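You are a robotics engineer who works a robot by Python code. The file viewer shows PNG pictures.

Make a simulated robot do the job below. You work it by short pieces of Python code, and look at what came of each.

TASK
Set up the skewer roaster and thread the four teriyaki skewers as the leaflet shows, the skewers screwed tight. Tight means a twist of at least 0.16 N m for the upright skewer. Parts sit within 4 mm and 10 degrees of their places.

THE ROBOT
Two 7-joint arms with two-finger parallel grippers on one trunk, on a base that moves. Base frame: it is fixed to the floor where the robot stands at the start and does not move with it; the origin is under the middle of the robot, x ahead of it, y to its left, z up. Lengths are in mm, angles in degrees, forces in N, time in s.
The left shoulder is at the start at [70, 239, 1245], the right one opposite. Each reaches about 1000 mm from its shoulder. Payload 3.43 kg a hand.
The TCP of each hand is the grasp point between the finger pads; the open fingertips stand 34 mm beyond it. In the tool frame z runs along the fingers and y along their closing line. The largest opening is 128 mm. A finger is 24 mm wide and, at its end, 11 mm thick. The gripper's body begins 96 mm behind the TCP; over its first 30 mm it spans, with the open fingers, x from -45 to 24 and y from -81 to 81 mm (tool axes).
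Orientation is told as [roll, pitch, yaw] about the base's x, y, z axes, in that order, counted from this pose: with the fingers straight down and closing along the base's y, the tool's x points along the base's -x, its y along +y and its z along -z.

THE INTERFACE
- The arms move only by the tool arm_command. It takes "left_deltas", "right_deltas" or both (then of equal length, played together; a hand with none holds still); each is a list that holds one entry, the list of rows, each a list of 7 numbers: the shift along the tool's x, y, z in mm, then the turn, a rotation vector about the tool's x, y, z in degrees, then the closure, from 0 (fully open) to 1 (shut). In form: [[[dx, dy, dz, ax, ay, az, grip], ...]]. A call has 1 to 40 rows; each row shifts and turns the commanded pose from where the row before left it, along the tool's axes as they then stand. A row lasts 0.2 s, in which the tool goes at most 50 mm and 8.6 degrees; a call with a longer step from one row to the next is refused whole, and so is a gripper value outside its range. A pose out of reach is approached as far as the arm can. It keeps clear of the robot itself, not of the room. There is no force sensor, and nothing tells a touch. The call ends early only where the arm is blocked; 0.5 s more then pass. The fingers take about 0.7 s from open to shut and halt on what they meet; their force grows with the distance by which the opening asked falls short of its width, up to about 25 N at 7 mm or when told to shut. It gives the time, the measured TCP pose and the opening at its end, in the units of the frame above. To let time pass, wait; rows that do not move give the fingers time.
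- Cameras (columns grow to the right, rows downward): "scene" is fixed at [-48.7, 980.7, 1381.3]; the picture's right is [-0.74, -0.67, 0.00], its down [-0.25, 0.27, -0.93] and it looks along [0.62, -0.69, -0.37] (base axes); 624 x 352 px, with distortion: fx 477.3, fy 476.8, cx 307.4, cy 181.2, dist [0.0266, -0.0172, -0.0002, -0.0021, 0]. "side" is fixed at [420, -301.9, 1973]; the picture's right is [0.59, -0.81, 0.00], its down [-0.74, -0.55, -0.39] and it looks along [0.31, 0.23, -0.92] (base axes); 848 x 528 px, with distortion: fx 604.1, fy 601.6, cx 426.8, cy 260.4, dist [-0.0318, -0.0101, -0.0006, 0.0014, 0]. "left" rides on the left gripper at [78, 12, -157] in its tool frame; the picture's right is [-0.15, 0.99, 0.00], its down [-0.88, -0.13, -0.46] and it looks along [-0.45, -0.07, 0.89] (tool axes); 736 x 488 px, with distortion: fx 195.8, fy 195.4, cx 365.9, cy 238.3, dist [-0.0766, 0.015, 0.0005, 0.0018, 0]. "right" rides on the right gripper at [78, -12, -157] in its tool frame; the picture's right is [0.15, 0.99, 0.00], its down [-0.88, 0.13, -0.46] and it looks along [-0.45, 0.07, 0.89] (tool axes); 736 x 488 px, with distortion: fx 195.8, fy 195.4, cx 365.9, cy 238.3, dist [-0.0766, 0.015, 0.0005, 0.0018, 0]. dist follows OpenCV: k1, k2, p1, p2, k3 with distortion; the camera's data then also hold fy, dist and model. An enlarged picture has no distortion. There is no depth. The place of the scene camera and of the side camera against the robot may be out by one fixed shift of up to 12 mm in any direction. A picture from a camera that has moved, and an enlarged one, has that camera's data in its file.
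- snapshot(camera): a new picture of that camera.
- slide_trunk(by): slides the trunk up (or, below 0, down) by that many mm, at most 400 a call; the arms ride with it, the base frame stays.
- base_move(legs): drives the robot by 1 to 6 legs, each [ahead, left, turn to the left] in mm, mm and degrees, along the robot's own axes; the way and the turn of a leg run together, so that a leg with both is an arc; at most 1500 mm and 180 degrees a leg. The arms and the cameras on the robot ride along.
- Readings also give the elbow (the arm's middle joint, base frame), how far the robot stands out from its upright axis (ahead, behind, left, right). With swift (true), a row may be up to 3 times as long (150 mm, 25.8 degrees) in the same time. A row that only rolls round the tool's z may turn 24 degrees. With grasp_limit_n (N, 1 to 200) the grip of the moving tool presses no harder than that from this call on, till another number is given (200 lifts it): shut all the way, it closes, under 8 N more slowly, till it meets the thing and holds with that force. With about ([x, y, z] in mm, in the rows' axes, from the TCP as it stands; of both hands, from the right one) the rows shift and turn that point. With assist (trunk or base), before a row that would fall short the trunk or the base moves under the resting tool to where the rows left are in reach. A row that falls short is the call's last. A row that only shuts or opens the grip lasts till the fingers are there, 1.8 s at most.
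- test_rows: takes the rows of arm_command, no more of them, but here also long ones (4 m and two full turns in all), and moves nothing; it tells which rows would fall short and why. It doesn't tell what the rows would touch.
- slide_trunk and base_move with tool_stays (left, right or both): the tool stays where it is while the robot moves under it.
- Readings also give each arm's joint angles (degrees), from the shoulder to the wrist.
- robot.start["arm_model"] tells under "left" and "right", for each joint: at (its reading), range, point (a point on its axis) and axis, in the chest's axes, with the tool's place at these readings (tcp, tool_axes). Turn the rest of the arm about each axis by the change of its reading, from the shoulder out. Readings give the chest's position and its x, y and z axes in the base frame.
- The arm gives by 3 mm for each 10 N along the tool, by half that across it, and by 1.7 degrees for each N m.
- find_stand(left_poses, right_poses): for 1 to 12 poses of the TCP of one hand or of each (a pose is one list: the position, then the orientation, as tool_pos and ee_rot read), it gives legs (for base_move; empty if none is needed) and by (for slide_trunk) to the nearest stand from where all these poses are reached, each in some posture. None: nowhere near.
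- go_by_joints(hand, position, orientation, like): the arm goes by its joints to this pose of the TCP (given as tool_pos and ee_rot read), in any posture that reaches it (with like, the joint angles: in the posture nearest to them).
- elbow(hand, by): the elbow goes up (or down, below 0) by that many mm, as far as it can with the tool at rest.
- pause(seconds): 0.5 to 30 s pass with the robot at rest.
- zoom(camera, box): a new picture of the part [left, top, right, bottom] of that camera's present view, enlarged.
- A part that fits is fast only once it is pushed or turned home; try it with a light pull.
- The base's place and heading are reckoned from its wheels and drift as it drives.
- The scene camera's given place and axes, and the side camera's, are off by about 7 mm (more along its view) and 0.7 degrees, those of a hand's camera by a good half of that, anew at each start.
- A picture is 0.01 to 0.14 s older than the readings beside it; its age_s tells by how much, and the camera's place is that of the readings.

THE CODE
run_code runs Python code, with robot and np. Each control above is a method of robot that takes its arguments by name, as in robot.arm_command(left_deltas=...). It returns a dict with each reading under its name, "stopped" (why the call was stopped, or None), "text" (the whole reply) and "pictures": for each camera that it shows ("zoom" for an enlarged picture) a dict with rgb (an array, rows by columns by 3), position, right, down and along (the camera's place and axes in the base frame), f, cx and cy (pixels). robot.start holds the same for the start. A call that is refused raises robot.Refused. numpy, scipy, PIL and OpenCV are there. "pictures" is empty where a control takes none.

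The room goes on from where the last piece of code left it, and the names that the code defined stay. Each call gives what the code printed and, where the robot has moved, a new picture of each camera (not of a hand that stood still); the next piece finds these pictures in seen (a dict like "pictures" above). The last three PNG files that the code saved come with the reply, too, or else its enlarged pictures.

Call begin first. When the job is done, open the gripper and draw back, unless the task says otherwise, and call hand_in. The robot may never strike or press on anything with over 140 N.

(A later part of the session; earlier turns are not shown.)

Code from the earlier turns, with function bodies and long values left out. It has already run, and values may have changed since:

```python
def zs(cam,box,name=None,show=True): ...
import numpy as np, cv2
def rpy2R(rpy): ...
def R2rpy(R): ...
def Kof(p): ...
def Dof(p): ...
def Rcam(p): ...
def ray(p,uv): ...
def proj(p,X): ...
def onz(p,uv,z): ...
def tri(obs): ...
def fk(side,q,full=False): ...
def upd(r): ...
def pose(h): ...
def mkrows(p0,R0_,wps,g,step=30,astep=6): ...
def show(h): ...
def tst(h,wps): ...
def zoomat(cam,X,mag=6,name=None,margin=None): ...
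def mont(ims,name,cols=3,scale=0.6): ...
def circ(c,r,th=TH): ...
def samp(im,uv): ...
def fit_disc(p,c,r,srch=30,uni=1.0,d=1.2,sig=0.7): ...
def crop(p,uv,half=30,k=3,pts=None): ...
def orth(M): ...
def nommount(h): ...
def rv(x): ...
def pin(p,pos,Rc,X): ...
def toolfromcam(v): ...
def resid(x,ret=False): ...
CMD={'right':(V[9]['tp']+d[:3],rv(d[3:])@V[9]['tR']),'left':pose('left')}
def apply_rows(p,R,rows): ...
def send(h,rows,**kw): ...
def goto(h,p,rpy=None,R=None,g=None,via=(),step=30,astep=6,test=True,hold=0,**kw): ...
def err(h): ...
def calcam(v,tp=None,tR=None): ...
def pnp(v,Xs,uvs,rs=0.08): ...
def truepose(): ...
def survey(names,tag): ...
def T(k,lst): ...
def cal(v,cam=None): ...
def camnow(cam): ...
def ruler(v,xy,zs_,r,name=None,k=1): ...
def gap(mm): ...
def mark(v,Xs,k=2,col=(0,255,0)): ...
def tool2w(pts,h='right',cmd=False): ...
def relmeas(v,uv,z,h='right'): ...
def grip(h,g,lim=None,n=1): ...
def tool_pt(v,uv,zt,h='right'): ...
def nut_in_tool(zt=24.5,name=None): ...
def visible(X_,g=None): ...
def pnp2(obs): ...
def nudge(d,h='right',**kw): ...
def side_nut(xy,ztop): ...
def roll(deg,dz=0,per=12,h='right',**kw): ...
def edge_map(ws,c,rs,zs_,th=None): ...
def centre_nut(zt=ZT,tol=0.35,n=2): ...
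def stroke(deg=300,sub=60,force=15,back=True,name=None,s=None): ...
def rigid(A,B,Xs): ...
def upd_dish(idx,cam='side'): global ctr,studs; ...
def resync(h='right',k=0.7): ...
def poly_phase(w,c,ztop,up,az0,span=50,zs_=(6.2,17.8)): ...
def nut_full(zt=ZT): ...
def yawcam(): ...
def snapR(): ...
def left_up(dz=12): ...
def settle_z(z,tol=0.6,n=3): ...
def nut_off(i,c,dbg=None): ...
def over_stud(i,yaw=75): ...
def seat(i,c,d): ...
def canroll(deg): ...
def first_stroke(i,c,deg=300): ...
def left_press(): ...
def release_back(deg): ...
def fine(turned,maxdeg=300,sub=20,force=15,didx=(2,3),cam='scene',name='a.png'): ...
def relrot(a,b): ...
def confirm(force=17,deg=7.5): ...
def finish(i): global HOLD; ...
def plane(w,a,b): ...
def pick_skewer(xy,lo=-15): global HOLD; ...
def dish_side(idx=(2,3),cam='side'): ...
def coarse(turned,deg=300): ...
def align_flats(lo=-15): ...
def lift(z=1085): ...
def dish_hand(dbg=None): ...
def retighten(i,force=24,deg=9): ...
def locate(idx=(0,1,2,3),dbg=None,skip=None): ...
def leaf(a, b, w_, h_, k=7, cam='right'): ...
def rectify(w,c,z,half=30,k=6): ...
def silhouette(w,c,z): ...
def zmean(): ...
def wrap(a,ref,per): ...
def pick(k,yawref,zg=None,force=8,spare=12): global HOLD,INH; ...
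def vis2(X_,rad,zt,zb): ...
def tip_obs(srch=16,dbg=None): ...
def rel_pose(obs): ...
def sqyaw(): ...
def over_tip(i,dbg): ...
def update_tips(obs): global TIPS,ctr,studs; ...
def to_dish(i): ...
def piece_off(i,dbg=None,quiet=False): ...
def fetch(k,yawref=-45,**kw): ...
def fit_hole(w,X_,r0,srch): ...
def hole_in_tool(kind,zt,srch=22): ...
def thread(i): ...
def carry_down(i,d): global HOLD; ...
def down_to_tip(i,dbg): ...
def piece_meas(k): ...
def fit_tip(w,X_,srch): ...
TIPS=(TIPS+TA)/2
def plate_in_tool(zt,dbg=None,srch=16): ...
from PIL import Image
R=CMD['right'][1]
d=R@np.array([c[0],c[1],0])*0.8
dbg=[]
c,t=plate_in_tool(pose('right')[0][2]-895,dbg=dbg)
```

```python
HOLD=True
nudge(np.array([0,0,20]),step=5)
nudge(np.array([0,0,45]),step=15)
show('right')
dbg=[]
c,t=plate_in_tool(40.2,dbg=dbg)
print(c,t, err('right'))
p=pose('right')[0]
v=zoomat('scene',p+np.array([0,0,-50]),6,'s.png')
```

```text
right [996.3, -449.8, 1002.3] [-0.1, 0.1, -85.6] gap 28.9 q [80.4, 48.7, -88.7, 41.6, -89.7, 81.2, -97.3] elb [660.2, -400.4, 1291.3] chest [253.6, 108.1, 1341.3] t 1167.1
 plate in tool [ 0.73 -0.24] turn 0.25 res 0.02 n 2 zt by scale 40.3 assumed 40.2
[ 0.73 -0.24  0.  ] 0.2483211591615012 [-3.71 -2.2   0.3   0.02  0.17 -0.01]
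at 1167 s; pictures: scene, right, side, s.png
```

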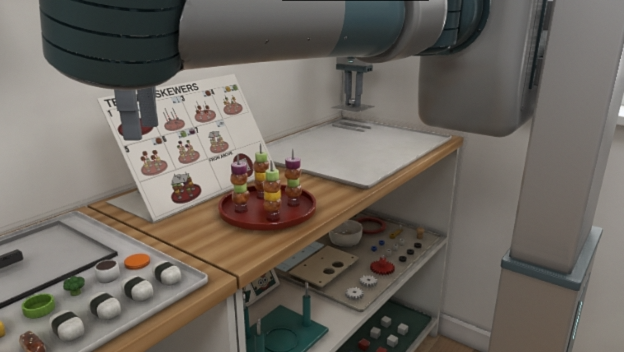

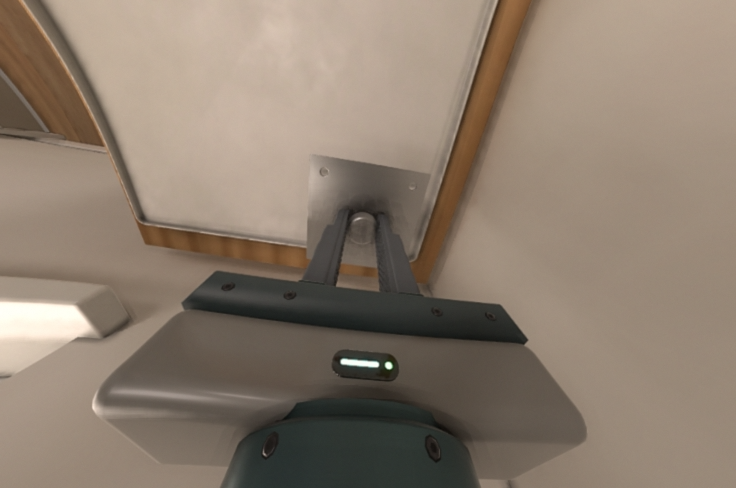

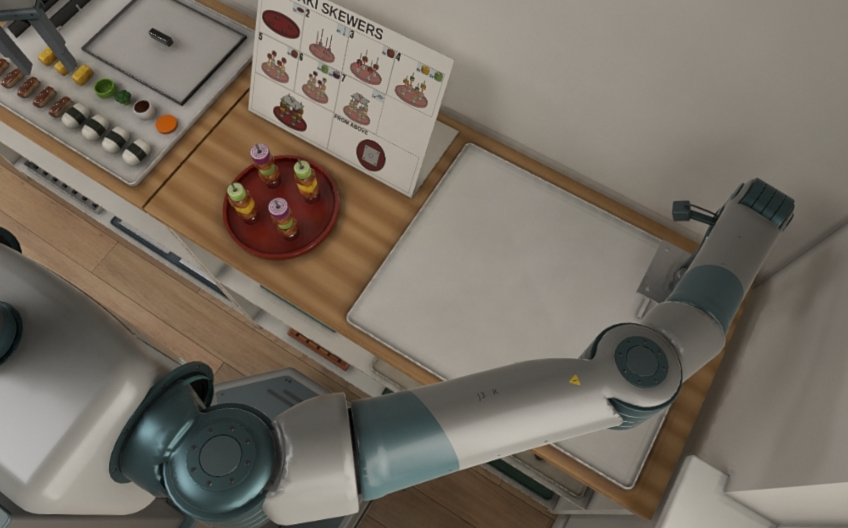

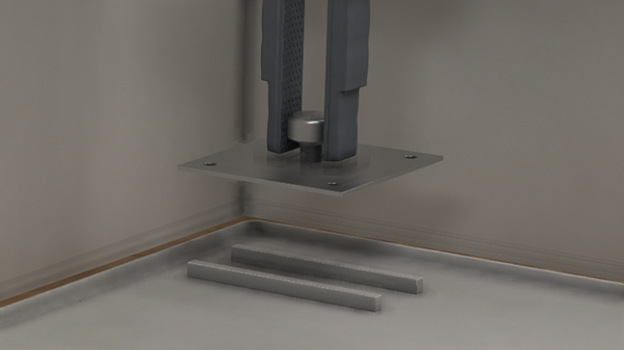

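```python
print(sqyaw(), TIPS, TIPS.mean(0))
yaw=sqyaw()-90
resync('right')
cen=TIPS.mean(0)
Rg=rpy2R([0,0,yaw])
goto('right',np.array([cen[0],cen[1]-130,1115]),R=Rg,via=[(np.array([850,-250,1060.]),None),(np.array([740,60,1115.]),None)],step=22)
show('right')
dbg=[]
c,t=plate_in_tool(40.2,dbg=dbg)
v=robot.zoom(camera='side',box=[240,0,470,200])
Image.fromarray(v['pictures']['zoom']['rgb']).save('leaf.png')
```

```text
12.430760372239119 [[ 750.66  319.6  1026.  ]
 [ 770.1   231.66 1026.  ]
 [ 682.16  212.29 1026.  ]
 [ 662.79  300.21 1026.  ]] [ 716.42  265.94 1026.  ]
right [717.9, 136.4, 1110.9] [0.0, 0.0, -77.9] gap 28.9 q [89.9, 18.9, -89.8, 117.8, -90.2, 90.3, 1.2] elb [759.7, -202.4, 1346.8] chest [253.0, 112.8, 1349.0] t 1174.9
 plate in tool [ 0.74 -0.23] turn 0.54 res 0.13 n 2 zt by scale 39.6 assumed 40.2
at 1175 s; pictures: scene, right, side, leaf.png
```

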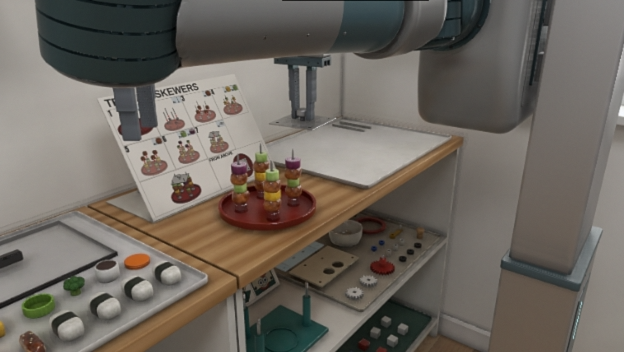

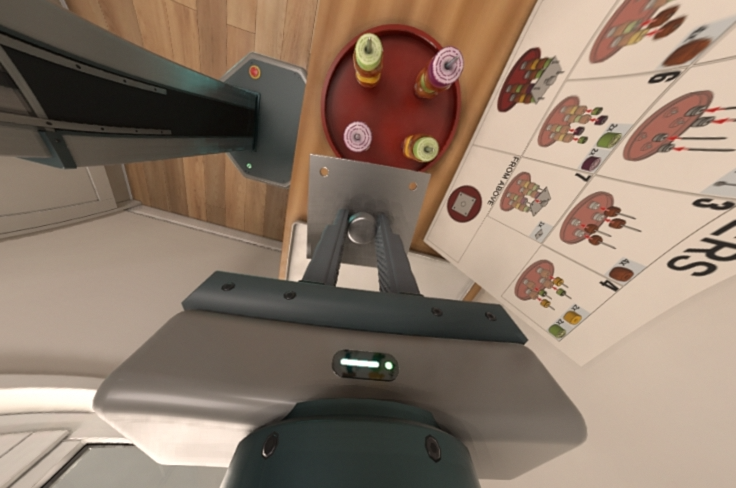

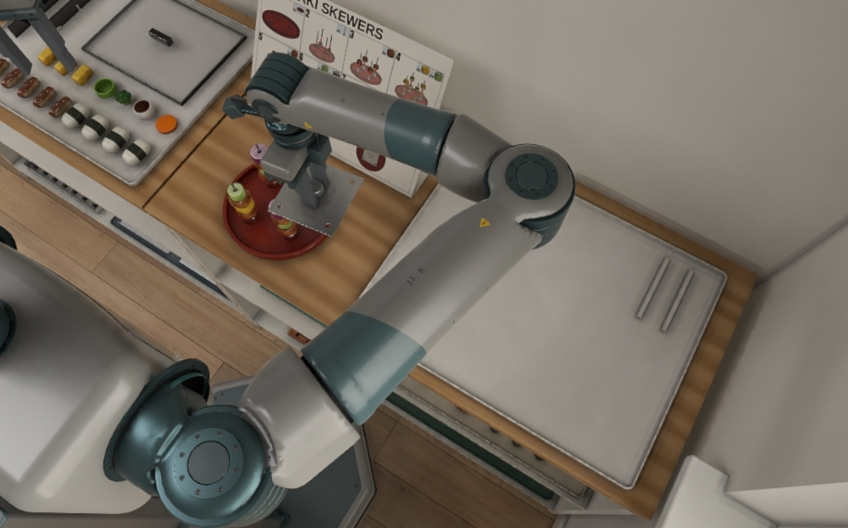

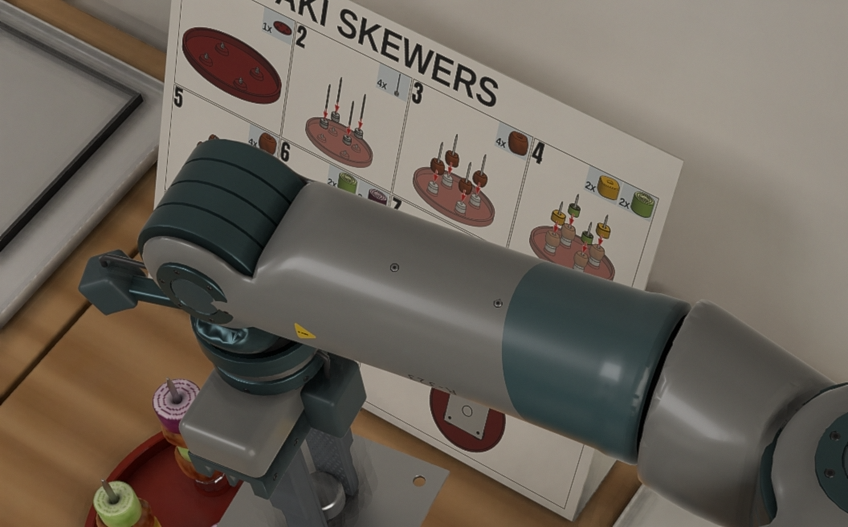

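```python
print(INH)
INH=dict(kind='plate',zt=40.2,zb=43.2,hole=np.array([0.74,-0.23]))
dbg=[]
obs=tip_obs(dbg=dbg)
print(obs)
mont(dbg,'m.png',cols=4,scale=1)
v=robot.zoom(camera='right',box=[430,40,630,240])
Image.fromarray(v['pictures']['zoom']['rgb']).rotate(90,expand=True).save('leaf.png')
v=robot.zoom(camera='scene',box=[150,120,260,220])
Image.fromarray(v['pictures']['zoom']['rgb']).save('leaf2.png')
```

```text
{'k': 'l4', 'kind': 'l', 'hole': array([-0.9 , -0.3 , 21.79]), 'zb': np.float64(40.29261798915945), 'zt': np.float64(21.792617989159453)}
[({'position': array([ 690.1,  211.9, 1267.8]), 'right': array([0.94, 0.35, 0.  ]), 'down': array([ 0.31, -0.83,  0.46]), 'along': array([ 0.16, -0.43, -0.89]), 'f': 963.6, 'cx': -127.9, 'cy': 1207.1, 'age_s': 0.019, 'rgb': array([[[128,  89,  58],
        [127,  88,  57],
        [129,  89,  59],
        ...,
        [133,  94,  60],
        [134,  94,  59],
        [132,  91,  59]],

       [[128,  89,  58],
        [128,  89,  58],
        [129,  90,  60],
        ...,
        [132,  94,  59],
        [134,  94,  60],
        [133,  93,  60]],

       [[129,  90,  60],
        [129,  90,  60],
        [129,  89,  60],
        ...,
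        [132,  92,  58],
        [133,  93,  59],
        [132,  92,  59]],

       ...,

       [[ 78,  28,  21],
        [ 77,  27,  20],
        [ 75,  26,  19],
        ...,
        [101,  52,  32],
        [101,  51,  31],
        [101,  51,  31]],

       [[ 77,  26,  19],
        [ 77,  26,  19],
        [ 77,  26,  19],
        ...,
        [ 99,  51,  31],
        [ 99,  51,  31],
        [ 99,  51,  31]],

       [[ 77,  27,  19],
        [ 78,  27,  20],
        [ 77,  25,  19],
        ...,
        [ 98,  51,  31],
        [ 98,  51,  30],
        [ 97,  49,  30]]], shape=(486, 736, 3), dtype=uint8), 'cam': 'right', 'tp': array([ 717.9,  136.4, 1110.9]), 'tR': array([[-0.21,  0.98,  0.  ],
       [ 0.98,  0.21,  0.  ],
       [ 0.  ,  0.  , -1.  ]]), 'q': [89.9, 18.9, -89.8, 117.8, -90.2, 90.3, 1.2]}, array([359.4 , 240.75]), array([ 750.66,  319.6 , 1026.  ]), 0), ({'position': array([ 690.1,  211.9, 1267.8]), 'right': array([0.94, 0.35, 0.  ]), 'down': array([ 0.31, -0.83,  0.46]), 'along': array([ 0.16, -0.43, -0.89]), 'f': 1069.3, 'cx': -22.3, 'cy': 746.5, 'age_s': 0.019, 'rgb': array([[[ 91,  33,  26],
        [ 90,  33,  25],
        [ 90,  34,  26],
        ...,
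        [190, 167, 149],
        [187, 165, 147],
        [185, 163, 145]],

       [[ 92,  35,  26],
        [ 90,  34,  25],
        [ 91,  34,  26],
        ...,
        [189, 167, 148],
        [187, 166, 147],
        [186, 165, 146]],

       [[ 92,  35,  26],
        [ 91,  34,  25],
        [ 91,  34,  27],
        ...,
        [190, 168, 149],
        [189, 167, 148],
        [187, 166, 147]],

       ...,

       [[ 58,  53,  48],
        [ 59,  53,  47],
        [ 60,  54,  48],
        ...,
        [190, 170, 151],
        [191, 171, 151],
        [190, 169, 150]],

       [[ 59,  54,  48],
        [ 58,  53,  47],
        [ 58,  52,  47],
        ...,
        [190, 170, 150],
        [190, 170, 150],
        [187, 165, 147]],

       [[ 58,  52,  47],
        [ 58,  52,  46],
        [ 58,  52,  47],
        ...,
        [190, 169, 150],
        [187, 165, 147],
        [175, 153, 136]]], shape=(486, 736, 3), dtype=uint8), 'cam': 'right', 'tp': array([ 717.9,  136.4, 1110.9]), 'tR': array([[-0.21,  0.98,  0.  ],
       [ 0.98,  0.21,  0.  ],
       [ 0.  ,  0.  , -1.  ]]), 'q': [89.9, 18.9, -89.8, 117.8, -90.2, 90.3, 1.2]}, array([355.7 , 250.26]), array([ 770.1 ,  231.66, 1026.  ]), 1), ({'position': array([ 690.1,  211.9, 1267.8]), 'right': array([0.94, 0.35, 0.  ]), 'down': array([ 0.31, -0.83,  0.46]), 'along': array([ 0.16, -0.43, -0.89]), 'f': 1080.7, 'cx': 422.1, 'cy': 822.3, 'age_s': 0.019, 'rgb': array([[[ 86,  88,  84],
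        [ 85,  87,  84],
        [ 86,  87,  84],
        ...,
        [ 85,  26,  17],
        [ 89,  26,  16],
        [ 92,  26,  17]],

       [[ 86,  88,  84],
        [ 85,  87,  83],
        [ 86,  87,  84],
        ...,
        [ 79,  23,  15],
        [ 81,  23,  14],
        [ 85,  24,  15]],

       [[ 87,  88,  85],
        [ 87,  88,  85],
        [ 87,  88,  84],
        ...,
        [ 75,  21,  14],
        [ 75,  20,  13],
        [ 77,  21,  13]],

       ...,

       [[ 97,  71,  49],
        [139, 101,  69],
        [146, 100,  61],
        ...,
        [121, 108,  96],
        [121, 108,  96],
        [120, 106,  94]],

       [[108,  77,  50],
        [138,  98,  64],
        [144,  97,  57],
        ...,
        [120, 106,  94],
        [120, 107,  96],
        [120, 106,  95]],

       [[134,  96,  65],
        [142,  98,  62],
        [146,  98,  59],
        ...,
        [122, 108,  96],
        [120, 106,  95],
        [120, 106,  95]]], shape=(486, 736, 3), dtype=uint8), 'cam': 'right', 'tp': array([ 717.9,  136.4, 1110.9]), 'tR': array([[-0.21,  0.98,  0.  ],
       [ 0.98,  0.21,  0.  ],
       [ 0.  ,  0.  , -1.  ]]), 'q': [89.9, 18.9, -89.8, 117.8, -90.2, 90.3, 1.2]}, array([369.36, 247.85]), array([ 682.16,  212.29, 1026.  ]), 2), ({'position': array([ 690.1,  211.9, 1267.8]), 'right': array([0.94, 0.35, 0.  ]), 'down': array([ 0.31, -0.83,  0.46]), 'along': array([ 0.16, -0.43, -0.89]), 'f': 969.1, 'cx': 352.3, 'cy': 1306.1, 'age_s': 0.019, 'rgb': array([[[153, 114,  83],
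        [153, 113,  83],
        [153, 113,  83],
        ...,
        [138,  91,  58],
        [137,  91,  57],
        [136,  91,  57]],

       [[151, 112,  82],
        [153, 113,  83],
        [153, 113,  83],
        ...,
        [138,  92,  58],
        [137,  91,  57],
        [136,  90,  56]],

       [[150, 111,  81],
        [152, 112,  82],
        [153, 112,  83],
        ...,
        [139,  94,  58],
        [139,  93,  58],
        [138,  92,  58]],

       ...,

       [[ 83,  84,  79],
        [ 84,  86,  81],
        [ 85,  86,  82],
        ...,
        [119,  67,  81],
        [120,  69,  83],
        [120,  69,  83]],

       [[ 84,  86,  81],
        [ 84,  86,  81],
        [ 85,  86,  82],
        ...,
        [106,  52,  67],
        [109,  57,  72],
        [113,  61,  76]],

       [[ 83,  86,  81],
        [ 84,  86,  81],
        [ 83,  85,  80],
        ...,
        [ 94,  40,  55],
        [ 98,  45,  60],
        [102,  49,  65]]], shape=(486, 736, 3), dtype=uint8), 'cam': 'right', 'tp': array([ 717.9,  136.4, 1110.9]), 'tR': array([[-0.21,  0.98,  0.  ],
       [ 0.98,  0.21,  0.  ],
       [ 0.  ,  0.  , -1.  ]]), 'q': [89.9, 18.9, -89.8, 117.8, -90.2, 90.3, 1.2]}, array([369.17, 235.7 ]), array([ 662.79,  300.21, 1026.  ]), 3)]
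at 1175 s; pictures: m.png, leaf.png, leaf2.png
```

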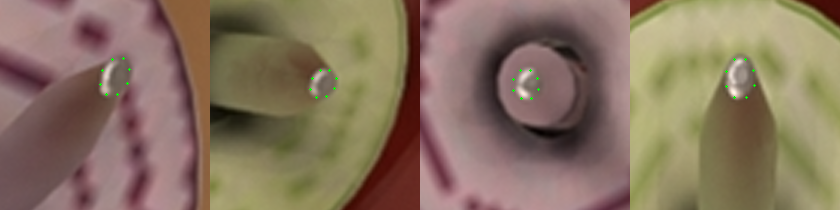

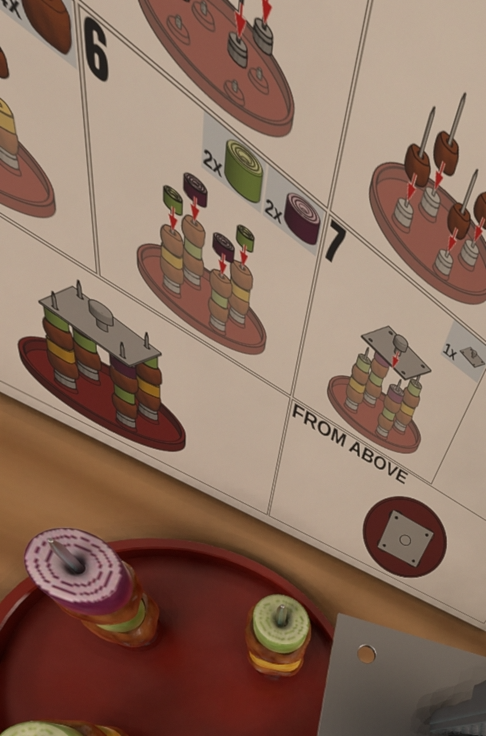

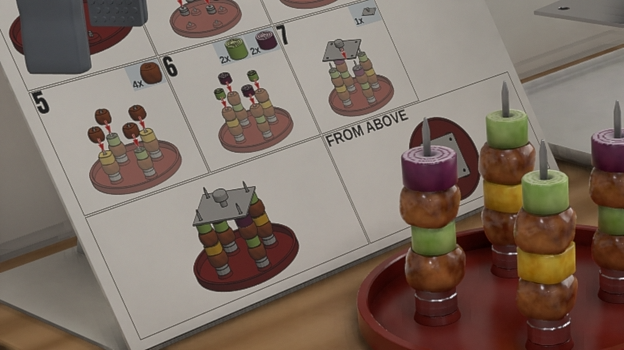

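```python
P=[]
for v,uv,X,i in obs:
    w=cal(v)
    x=onz(w,uv,1026); P.append(x)
    print(i,x,x-TIPS[i])
P=np.array(P); print(P.mean(0), np.linalg.norm(P-np.roll(P,1,0),axis=1))
print(toolfromcam(obs[0][0])[0], pose('right')[0])
print(rel_pose(obs))
```

```text
0 [ 750.45  320.95 1026.  ] [-0.21  1.36  0.  ]
1 [ 769.91  233.06 1026.  ] [-0.18  1.4   0.  ]
2 [ 681.75  213.47 1026.  ] [-0.4   1.18  0.  ]
3 [ 662.63  301.41 1026.  ] [-0.16  1.2   0.  ]
[ 716.19  267.22 1026.  ] [89.97 90.03 90.31 90.  ]
[ 718.38  137.79 1111.  ] [ 717.9  136.4 1110.9]
(array([ 718.29,  135.83, 1110.93]), array([[-0.21,  0.98,  0.  ],
       [ 0.98,  0.21, -0.  ],
       [-0.  ,  0.  , -1.  ]]), array([ 0.15, -1.27, -0.03, -0.  ,  0.01, -0.04]), np.float64(1.1058554342997695))
at 1175 s; pictures: none, as the robot has not moved
```

```python
resync('right')
Rg=rpy2R([0,0,sqyaw()-90+0.35])
cen=TIPS.mean(0)
hole=np.array([0.74,-0.23,0])
tgt=cen-Rg@hole; tgt[2]=1100
goto('right',tgt,R=Rg,step=15)
show('right'); resync('right')
tgt[2]=1082
goto('right',tgt,R=Rg,step=6)
show('right'); print(tgt,err('right'))
ims=[]
p,R=pose('right')
for s in [1,-1]:
    X=p+R@np.array([45+.74,45*s,40.2])
    v=zoomat('right',X,6)
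    w=cal(v)
    ims.append(crop(v,proj(w,X),50,4))
mont(ims,'m.png',cols=2,scale=1)
v=zoomat('scene',cen+np.array([0,0,0]),6,'s.png')
v=zoomat('side',cen+np.array([0,0,0]),6,'s2.png')
```

```text
right [718.5, 266.2, 1100.9] [0.0, 0.0, -77.1] gap 28.9 q [88.9, 1.5, -90.2, 101.0, -91.5, 90.0, 0.9] elb [762.2, -73.3, 1340.4] chest [252.5, 111.9, 1348.7] t 1177.3
right [716.6, 265.0, 1082.2] [0.0, 0.0, -77.1] gap 28.9 q [87.4, 1.7, -91.5, 101.5, -93.2, 89.0, 1.1] elb [762.0, -74.6, 1328.8] chest [252.5, 112.0, 1348.7] t 1178.5
[ 716.81  265.27 1082.  ] [-0.21 -0.27  0.2   0.   -0.    0.12]
at 1179 s; pictures: scene, right, side, m.png, s.png, s2.png
```

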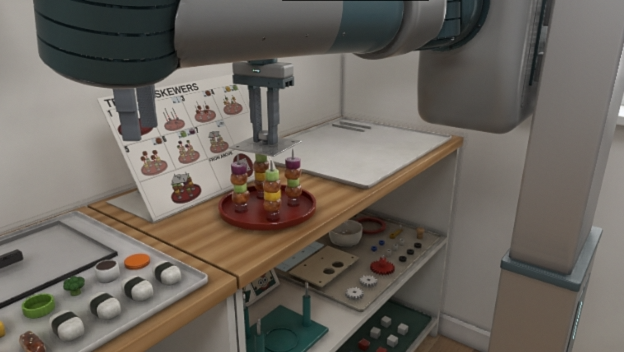

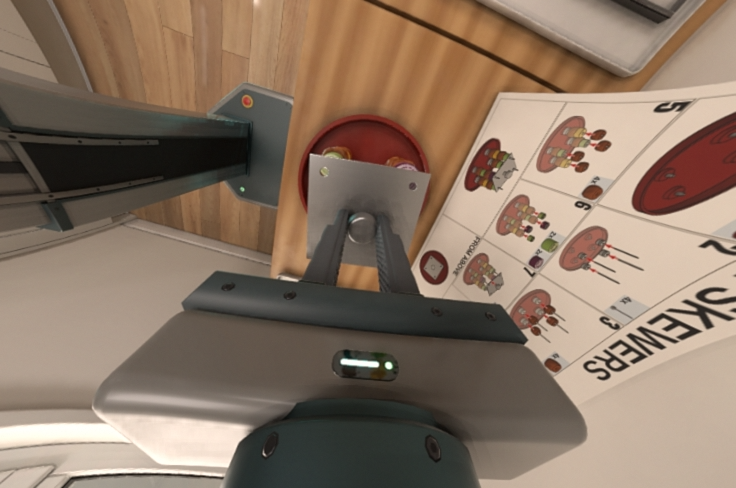

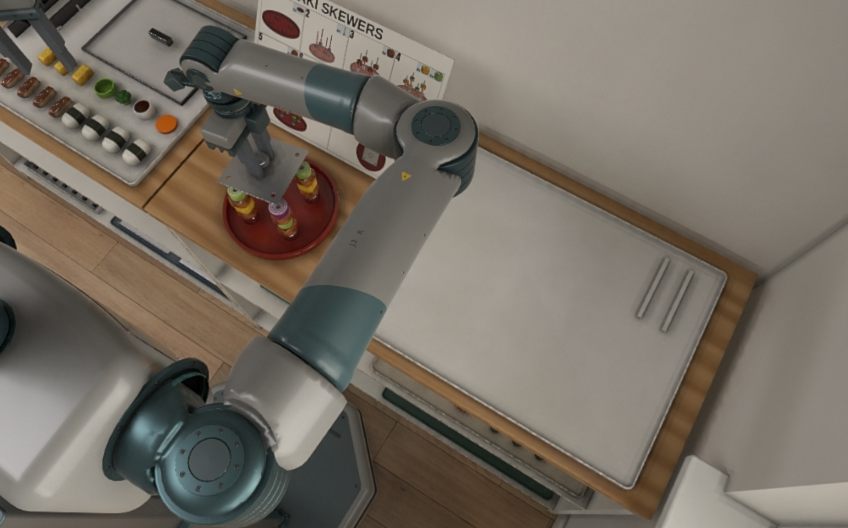

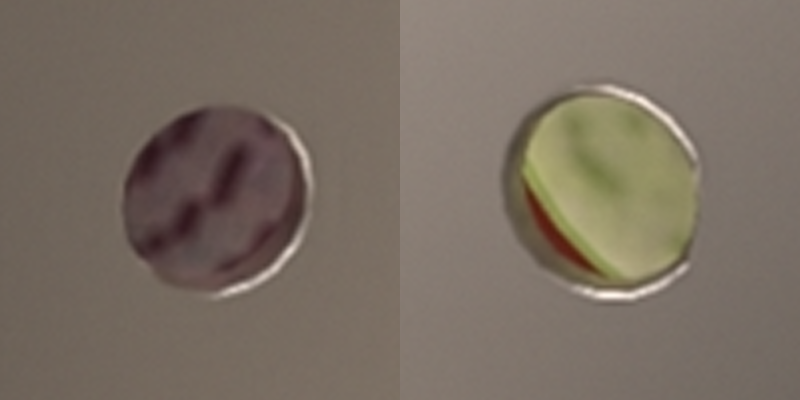

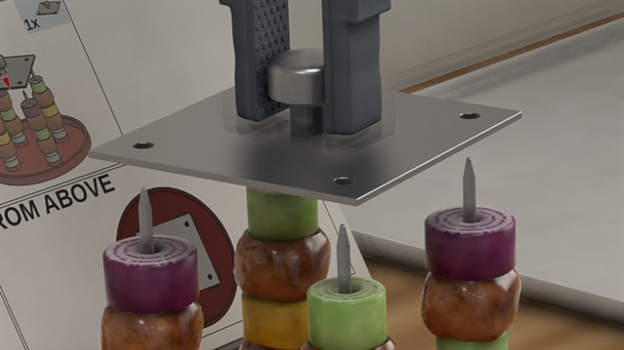

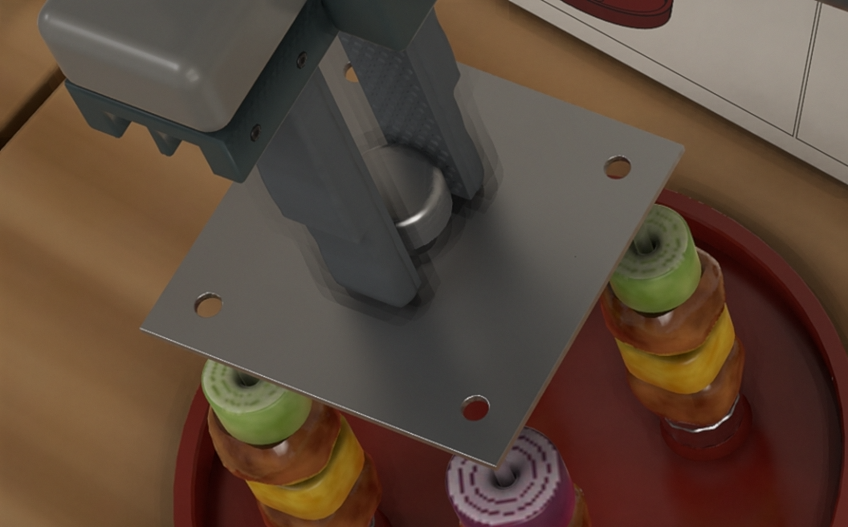

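```python
def holeview(name='m.png',tipz=1026):
    ims=[]
    p,R=pose('right')
    for s,i in [(1,0),(-1,3)]:
        X=p+R@np.array([45+.74,45*s,40.2])
        v=zoomat('right',X,6)
        w=cal(v)
        pc,Rc=toolfromcam(v)
        H=pc+Rc@(np.array([45+.74,45*s-.23,40.2]))
        ideal=H.copy(); ideal[2]=tipz
        ims.append(crop(v,proj(w,H),50,4,np.array([proj(w,H),proj(w,ideal)])))
    mont(ims,name,cols=2,scale=1)
nudge(np.array([0,0,-9.5]),step=3)
show('right'); print(err('right'))
holeview()
v=zoomat('scene',cen+np.array([0,0,0]),6,'s.png')
```

```text
right [717.9, 267.5, 1071.1] [-0.1, 0.0, -77.1] gap 28.9 q [86.6, 1.5, -92.3, 101.0, -94.1, 88.3, 0.9] elb [759.8, -70.5, 1320.6] chest [252.6, 112.0, 1348.7] t 1179.7
[ 1.09  2.23 -1.4  -0.02  0.1   0.12]
at 1180 s; pictures: scene, right, side, m.png, s.png
```

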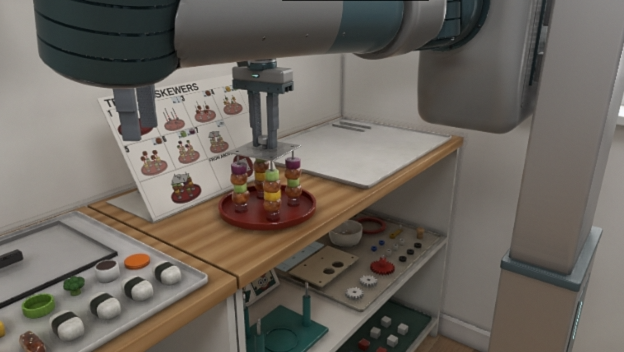

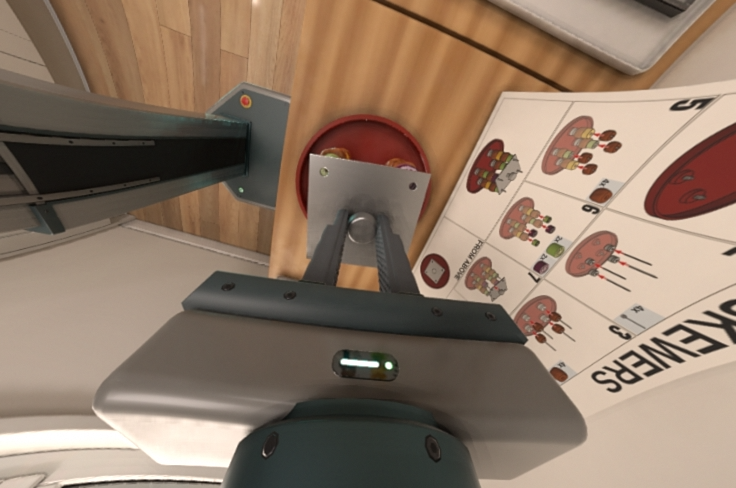

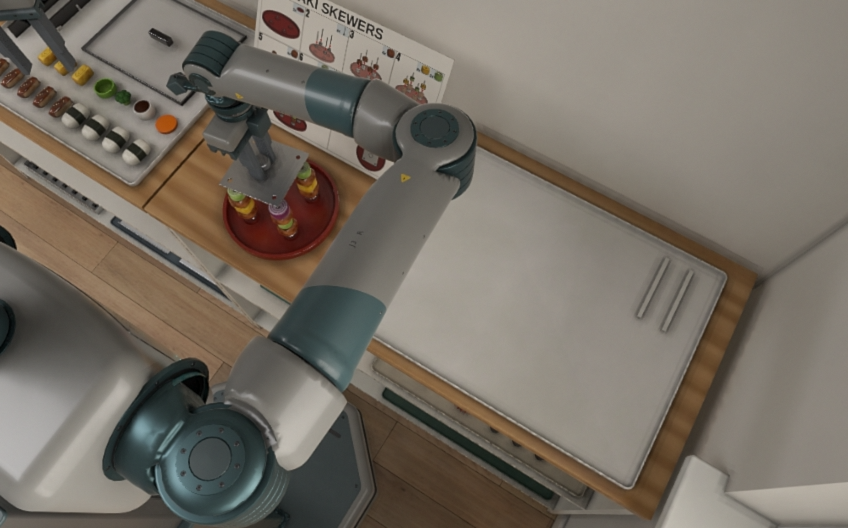

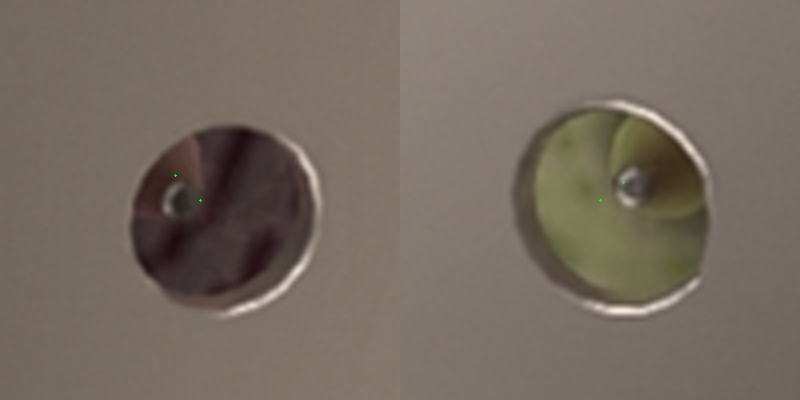

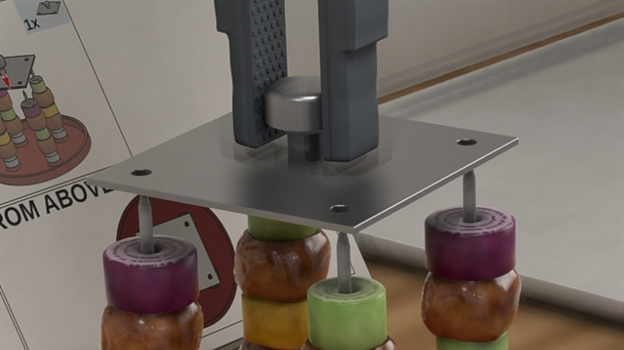

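```python
nudge(np.array([-0.6,-0.4,-10]),step=2)
show('right'); print(err('right'))
holeview()
v=zoomat('scene',cen+np.array([0,0,-10]),6,'s.png')
v=zoomat('side',cen+np.array([0,0,-10]),6,'s2.png')
```

```text
right [716.6, 265.1, 1061.9] [0.0, 0.0, -77.1] gap 28.9 q [85.9, 1.6, -92.9, 101.1, -94.9, 87.8, 1.0] elb [762.7, -74.0, 1315.5] chest [252.5, 111.9, 1348.7] t 1181.2
[ 0.39  0.23 -0.6   0.   -0.    0.12]
at 1181 s; pictures: scene, right, side, m.png, s.png, s2.png
```

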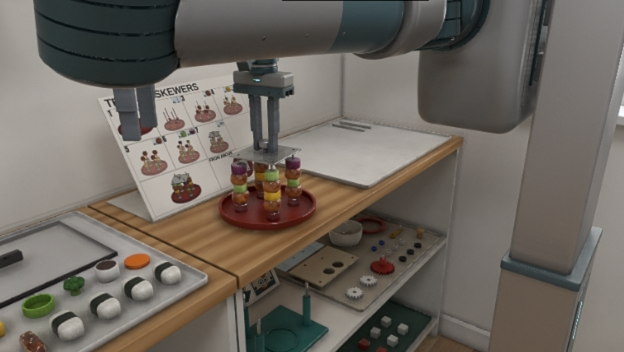

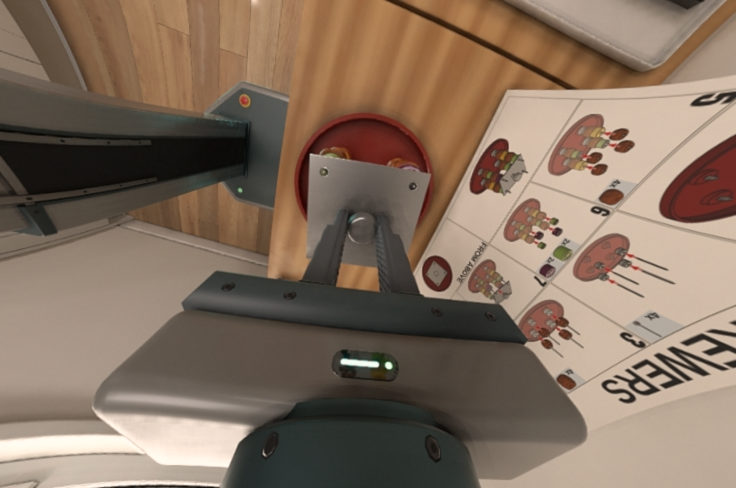

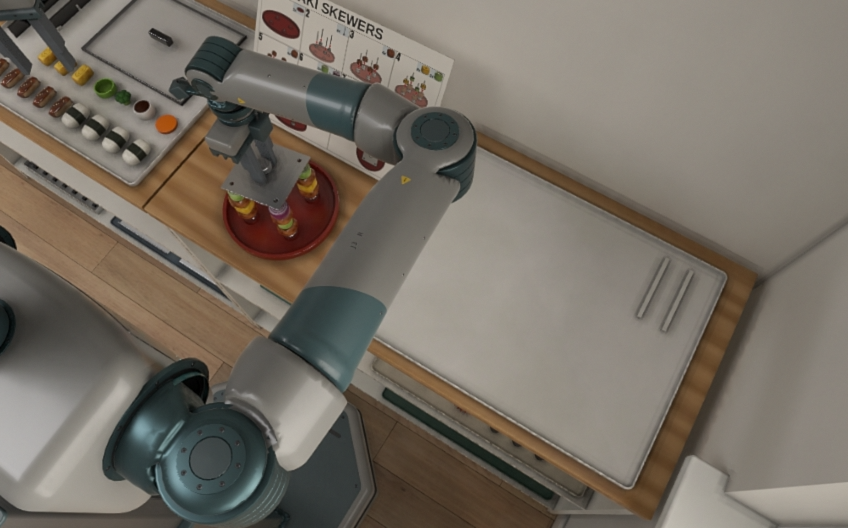

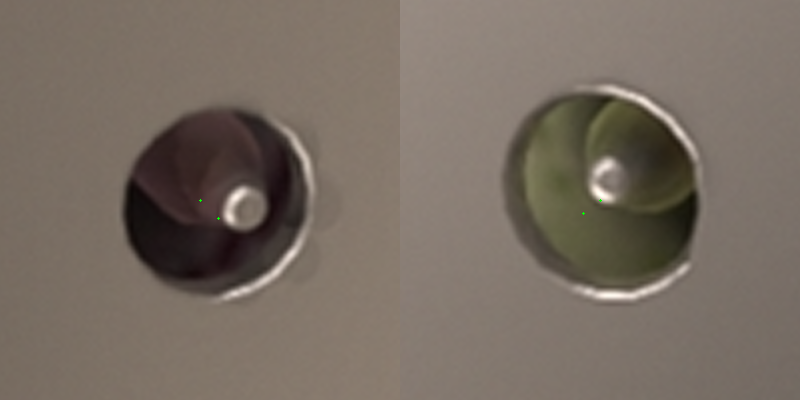

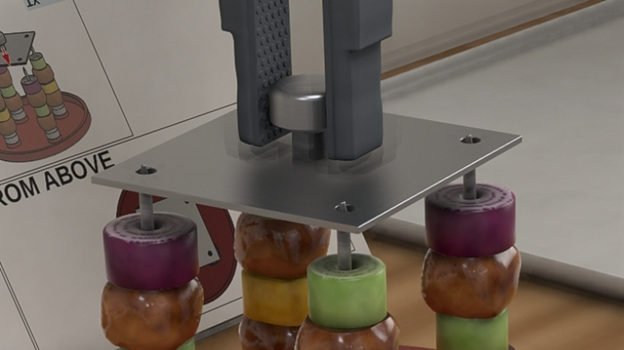

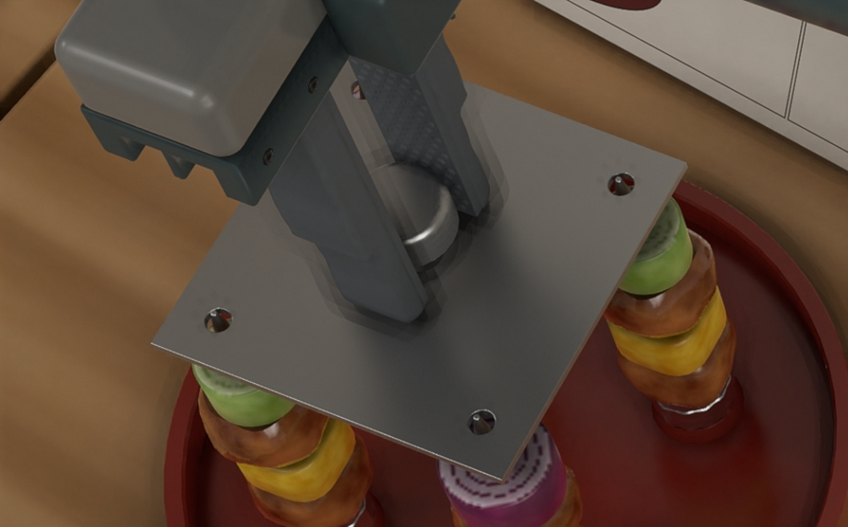

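```python
nudge(np.array([0.3,0.5,-16.5]),step=2.5)
show('right'); print(err('right'))
holeview()
v=zoomat('scene',cen+np.array([0,0,-25]),6,'s.png')
```

```text
right [715.8, 264.9, 1044.3] [-0.1, 0.0, -77.1] gap 28.9 q [84.5, 1.5, -94.2, 100.7, -96.5, 86.8, 0.9] elb [762.6, -73.8, 1303.0] chest [252.5, 112.0, 1348.7] t 1183.1
[-0.71 -0.47 -1.7  -0.02  0.1   0.12]
at 1183 s; pictures: scene, right, side, m.png, s.png
```

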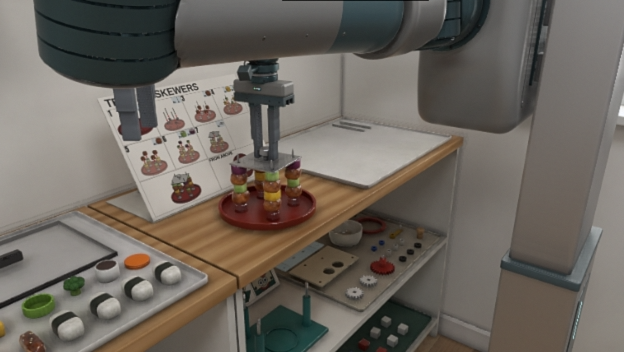

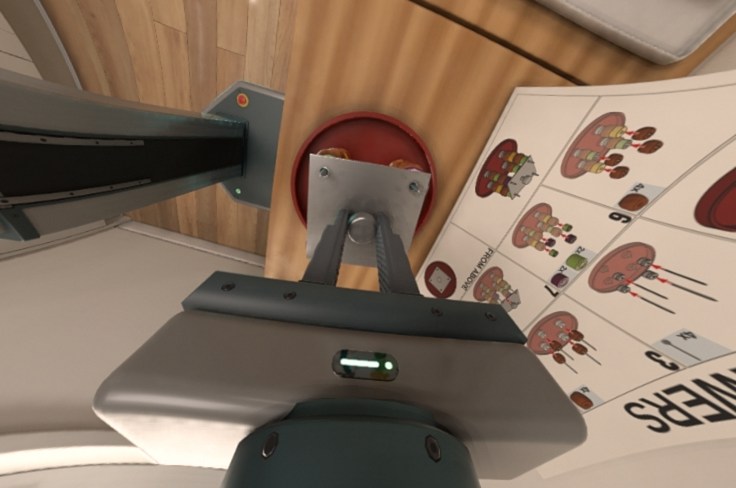

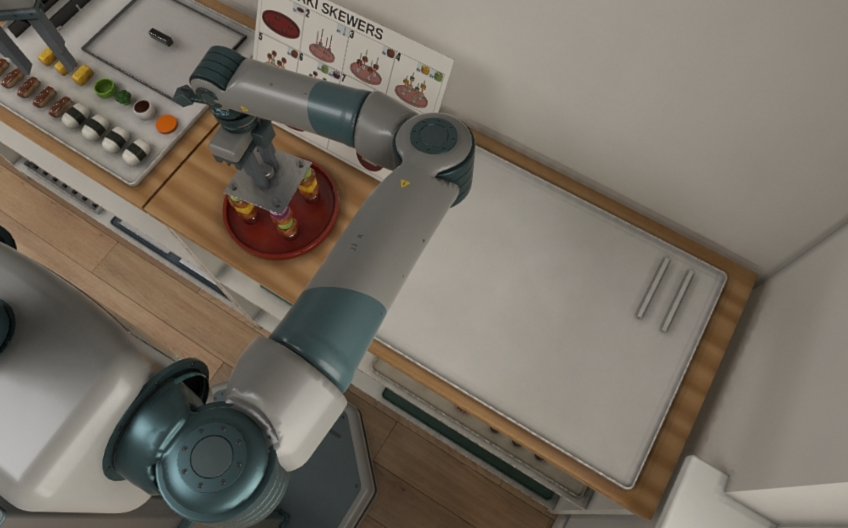

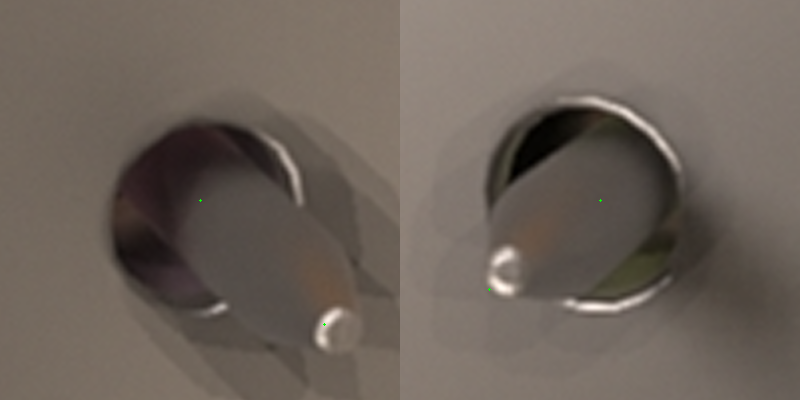

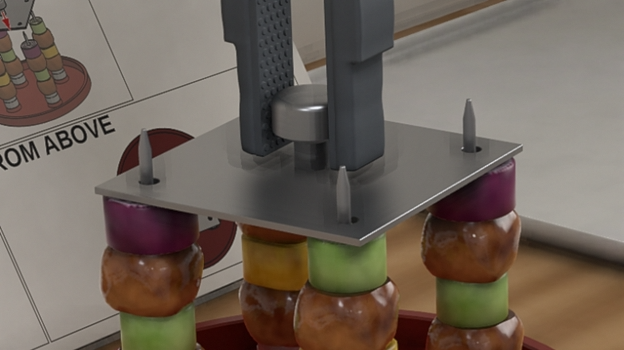

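```python
nudge(np.array([0.2,0.3,-1.0]),step=1)
show('right'); print(err('right'))
v0=zoomat('scene',cen+np.array([0,0,-25]),6)
grip('right',gap(48),25)
HOLD=False
show('right')
nudge(np.array([0,0,25]),step=6)
nudge(np.array([0,0,55]),step=15)
show('right')
v=zoomat('scene',cen+np.array([0,0,-25]),6,'s.png')
v=zoomat('scene',cen+np.array([0,0,-70]),3.2,'s1.png')
v=zoomat('side',cen+np.array([0,0,-30]),5,'s2.png')
```

```text
right [715.9, 265.0, 1044.3] [0.0, 0.0, -77.1] gap 28.9 q [84.5, 1.5, -94.2, 100.7, -96.5, 86.8, 0.9] elb [762.6, -73.8, 1303.0] chest [252.5, 111.9, 1348.7] t 1183.6
[-0.81 -0.67 -0.7   0.   -0.    0.12]
right [715.5, 265.3, 1043.8] [-0.1, 0.0, -77.1] gap 47.8 q [84.4, 1.4, -94.2, 100.5, -96.5, 86.8, 0.8] elb [760.6, -69.7, 1305.6] chest [252.3, 112.7, 1349.9] t 1184.2
right [719.7, 268.0, 1123.5] [-0.1, 0.0, -77.1] gap 47.8 q [90.4, 1.4, -88.6, 100.9, -89.5, 91.3, 0.8] elb [762.5, -68.7, 1355.2] chest [252.4, 112.9, 1349.8] t 1186.9
at 1187 s; pictures: scene, right, side, s.png, s1.png, s2.png
```

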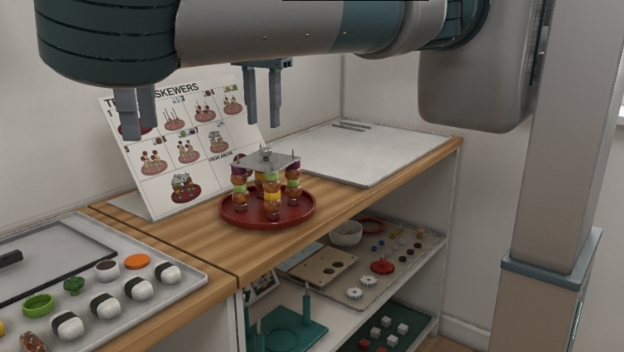

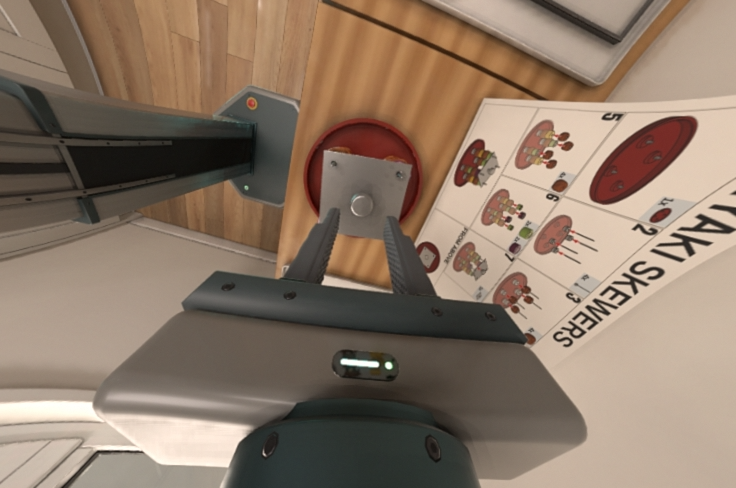

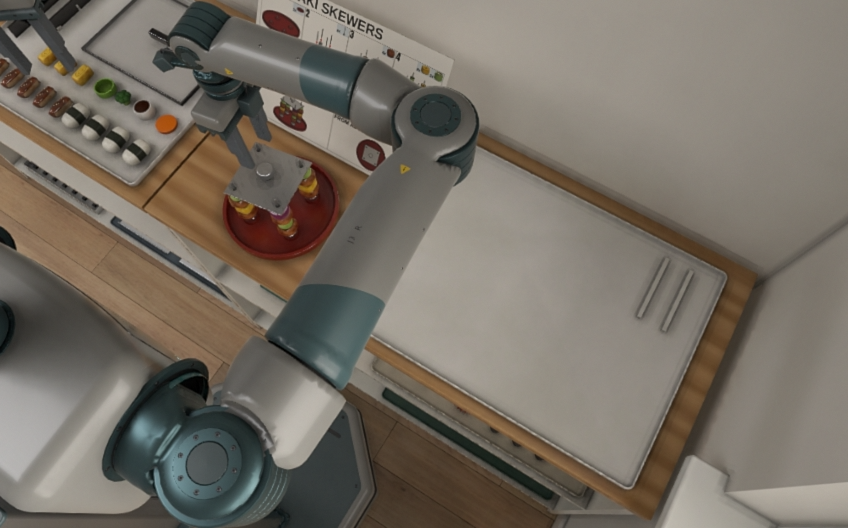

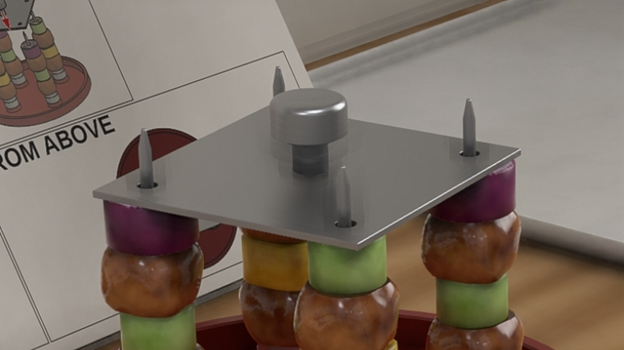

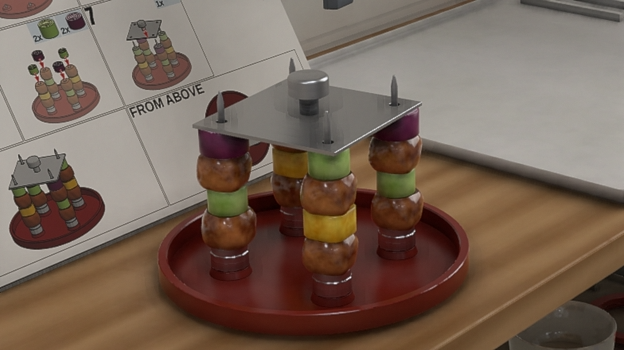

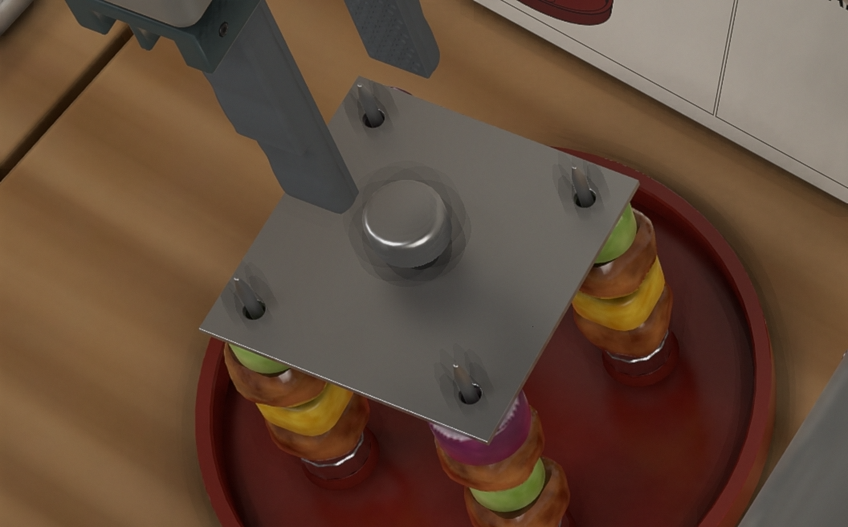

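```python
v=robot.zoom(camera='right',box=[420,100,720,330])
Image.fromarray(v['pictures']['zoom']['rgb']).rotate(90,expand=True).save('leaf.png')
resync('right')
goto('right',np.array([620,-120,1180.]),R=CMD['right'][1],via=[(np.array([700,200,1170.]),None)],step=25)
grip('right',0)
grip('left',0)
show('right'); show('left')
robot.pause(seconds=2)
v=robot.zoom(camera='side',box=[240,0,470,200])
Image.fromarray(v['pictures']['zoom']['rgb']).save('leaf2.png')
v=zoomat('scene',cen+np.array([0,0,-75]),4.5,'s1.png')
```

```text
Traceback (most recent call last):
  File "code112", line 4, in <module>
    goto('right',np.array([620,-120,1180.]),R=CMD['right'][1],via=[(np.array([700,200,1170.]),None)],step=25)
    ~~~~^^^^^^^^^^^^^^^^^^^^^^^^^^^^^^^^^^^^^^^^^^^^^^^^^^^^^^^^^^^^^^^^^^^^^^^^^^^^^^^^^^^^^^^^^^^^^^^^^^^^^
  File "code16", line 22, in goto
    if 'every row is in reach' not in t: raise RuntimeError(t)
                                         ^^^^^^^^^^^^^^^^^^^^^
RuntimeError: right hand would fall short: row 16, 17, 18 (row 16: joint 4 at its end (1 is at the shoulder); short by 19.0 mm and 0.0 degrees; the last pose is in reach with the trunk moved by -100.0 mm; with assist the robot looks for a place from which the rows are in reach)
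at 1187 s; pictures: scene, side, leaf.png
```

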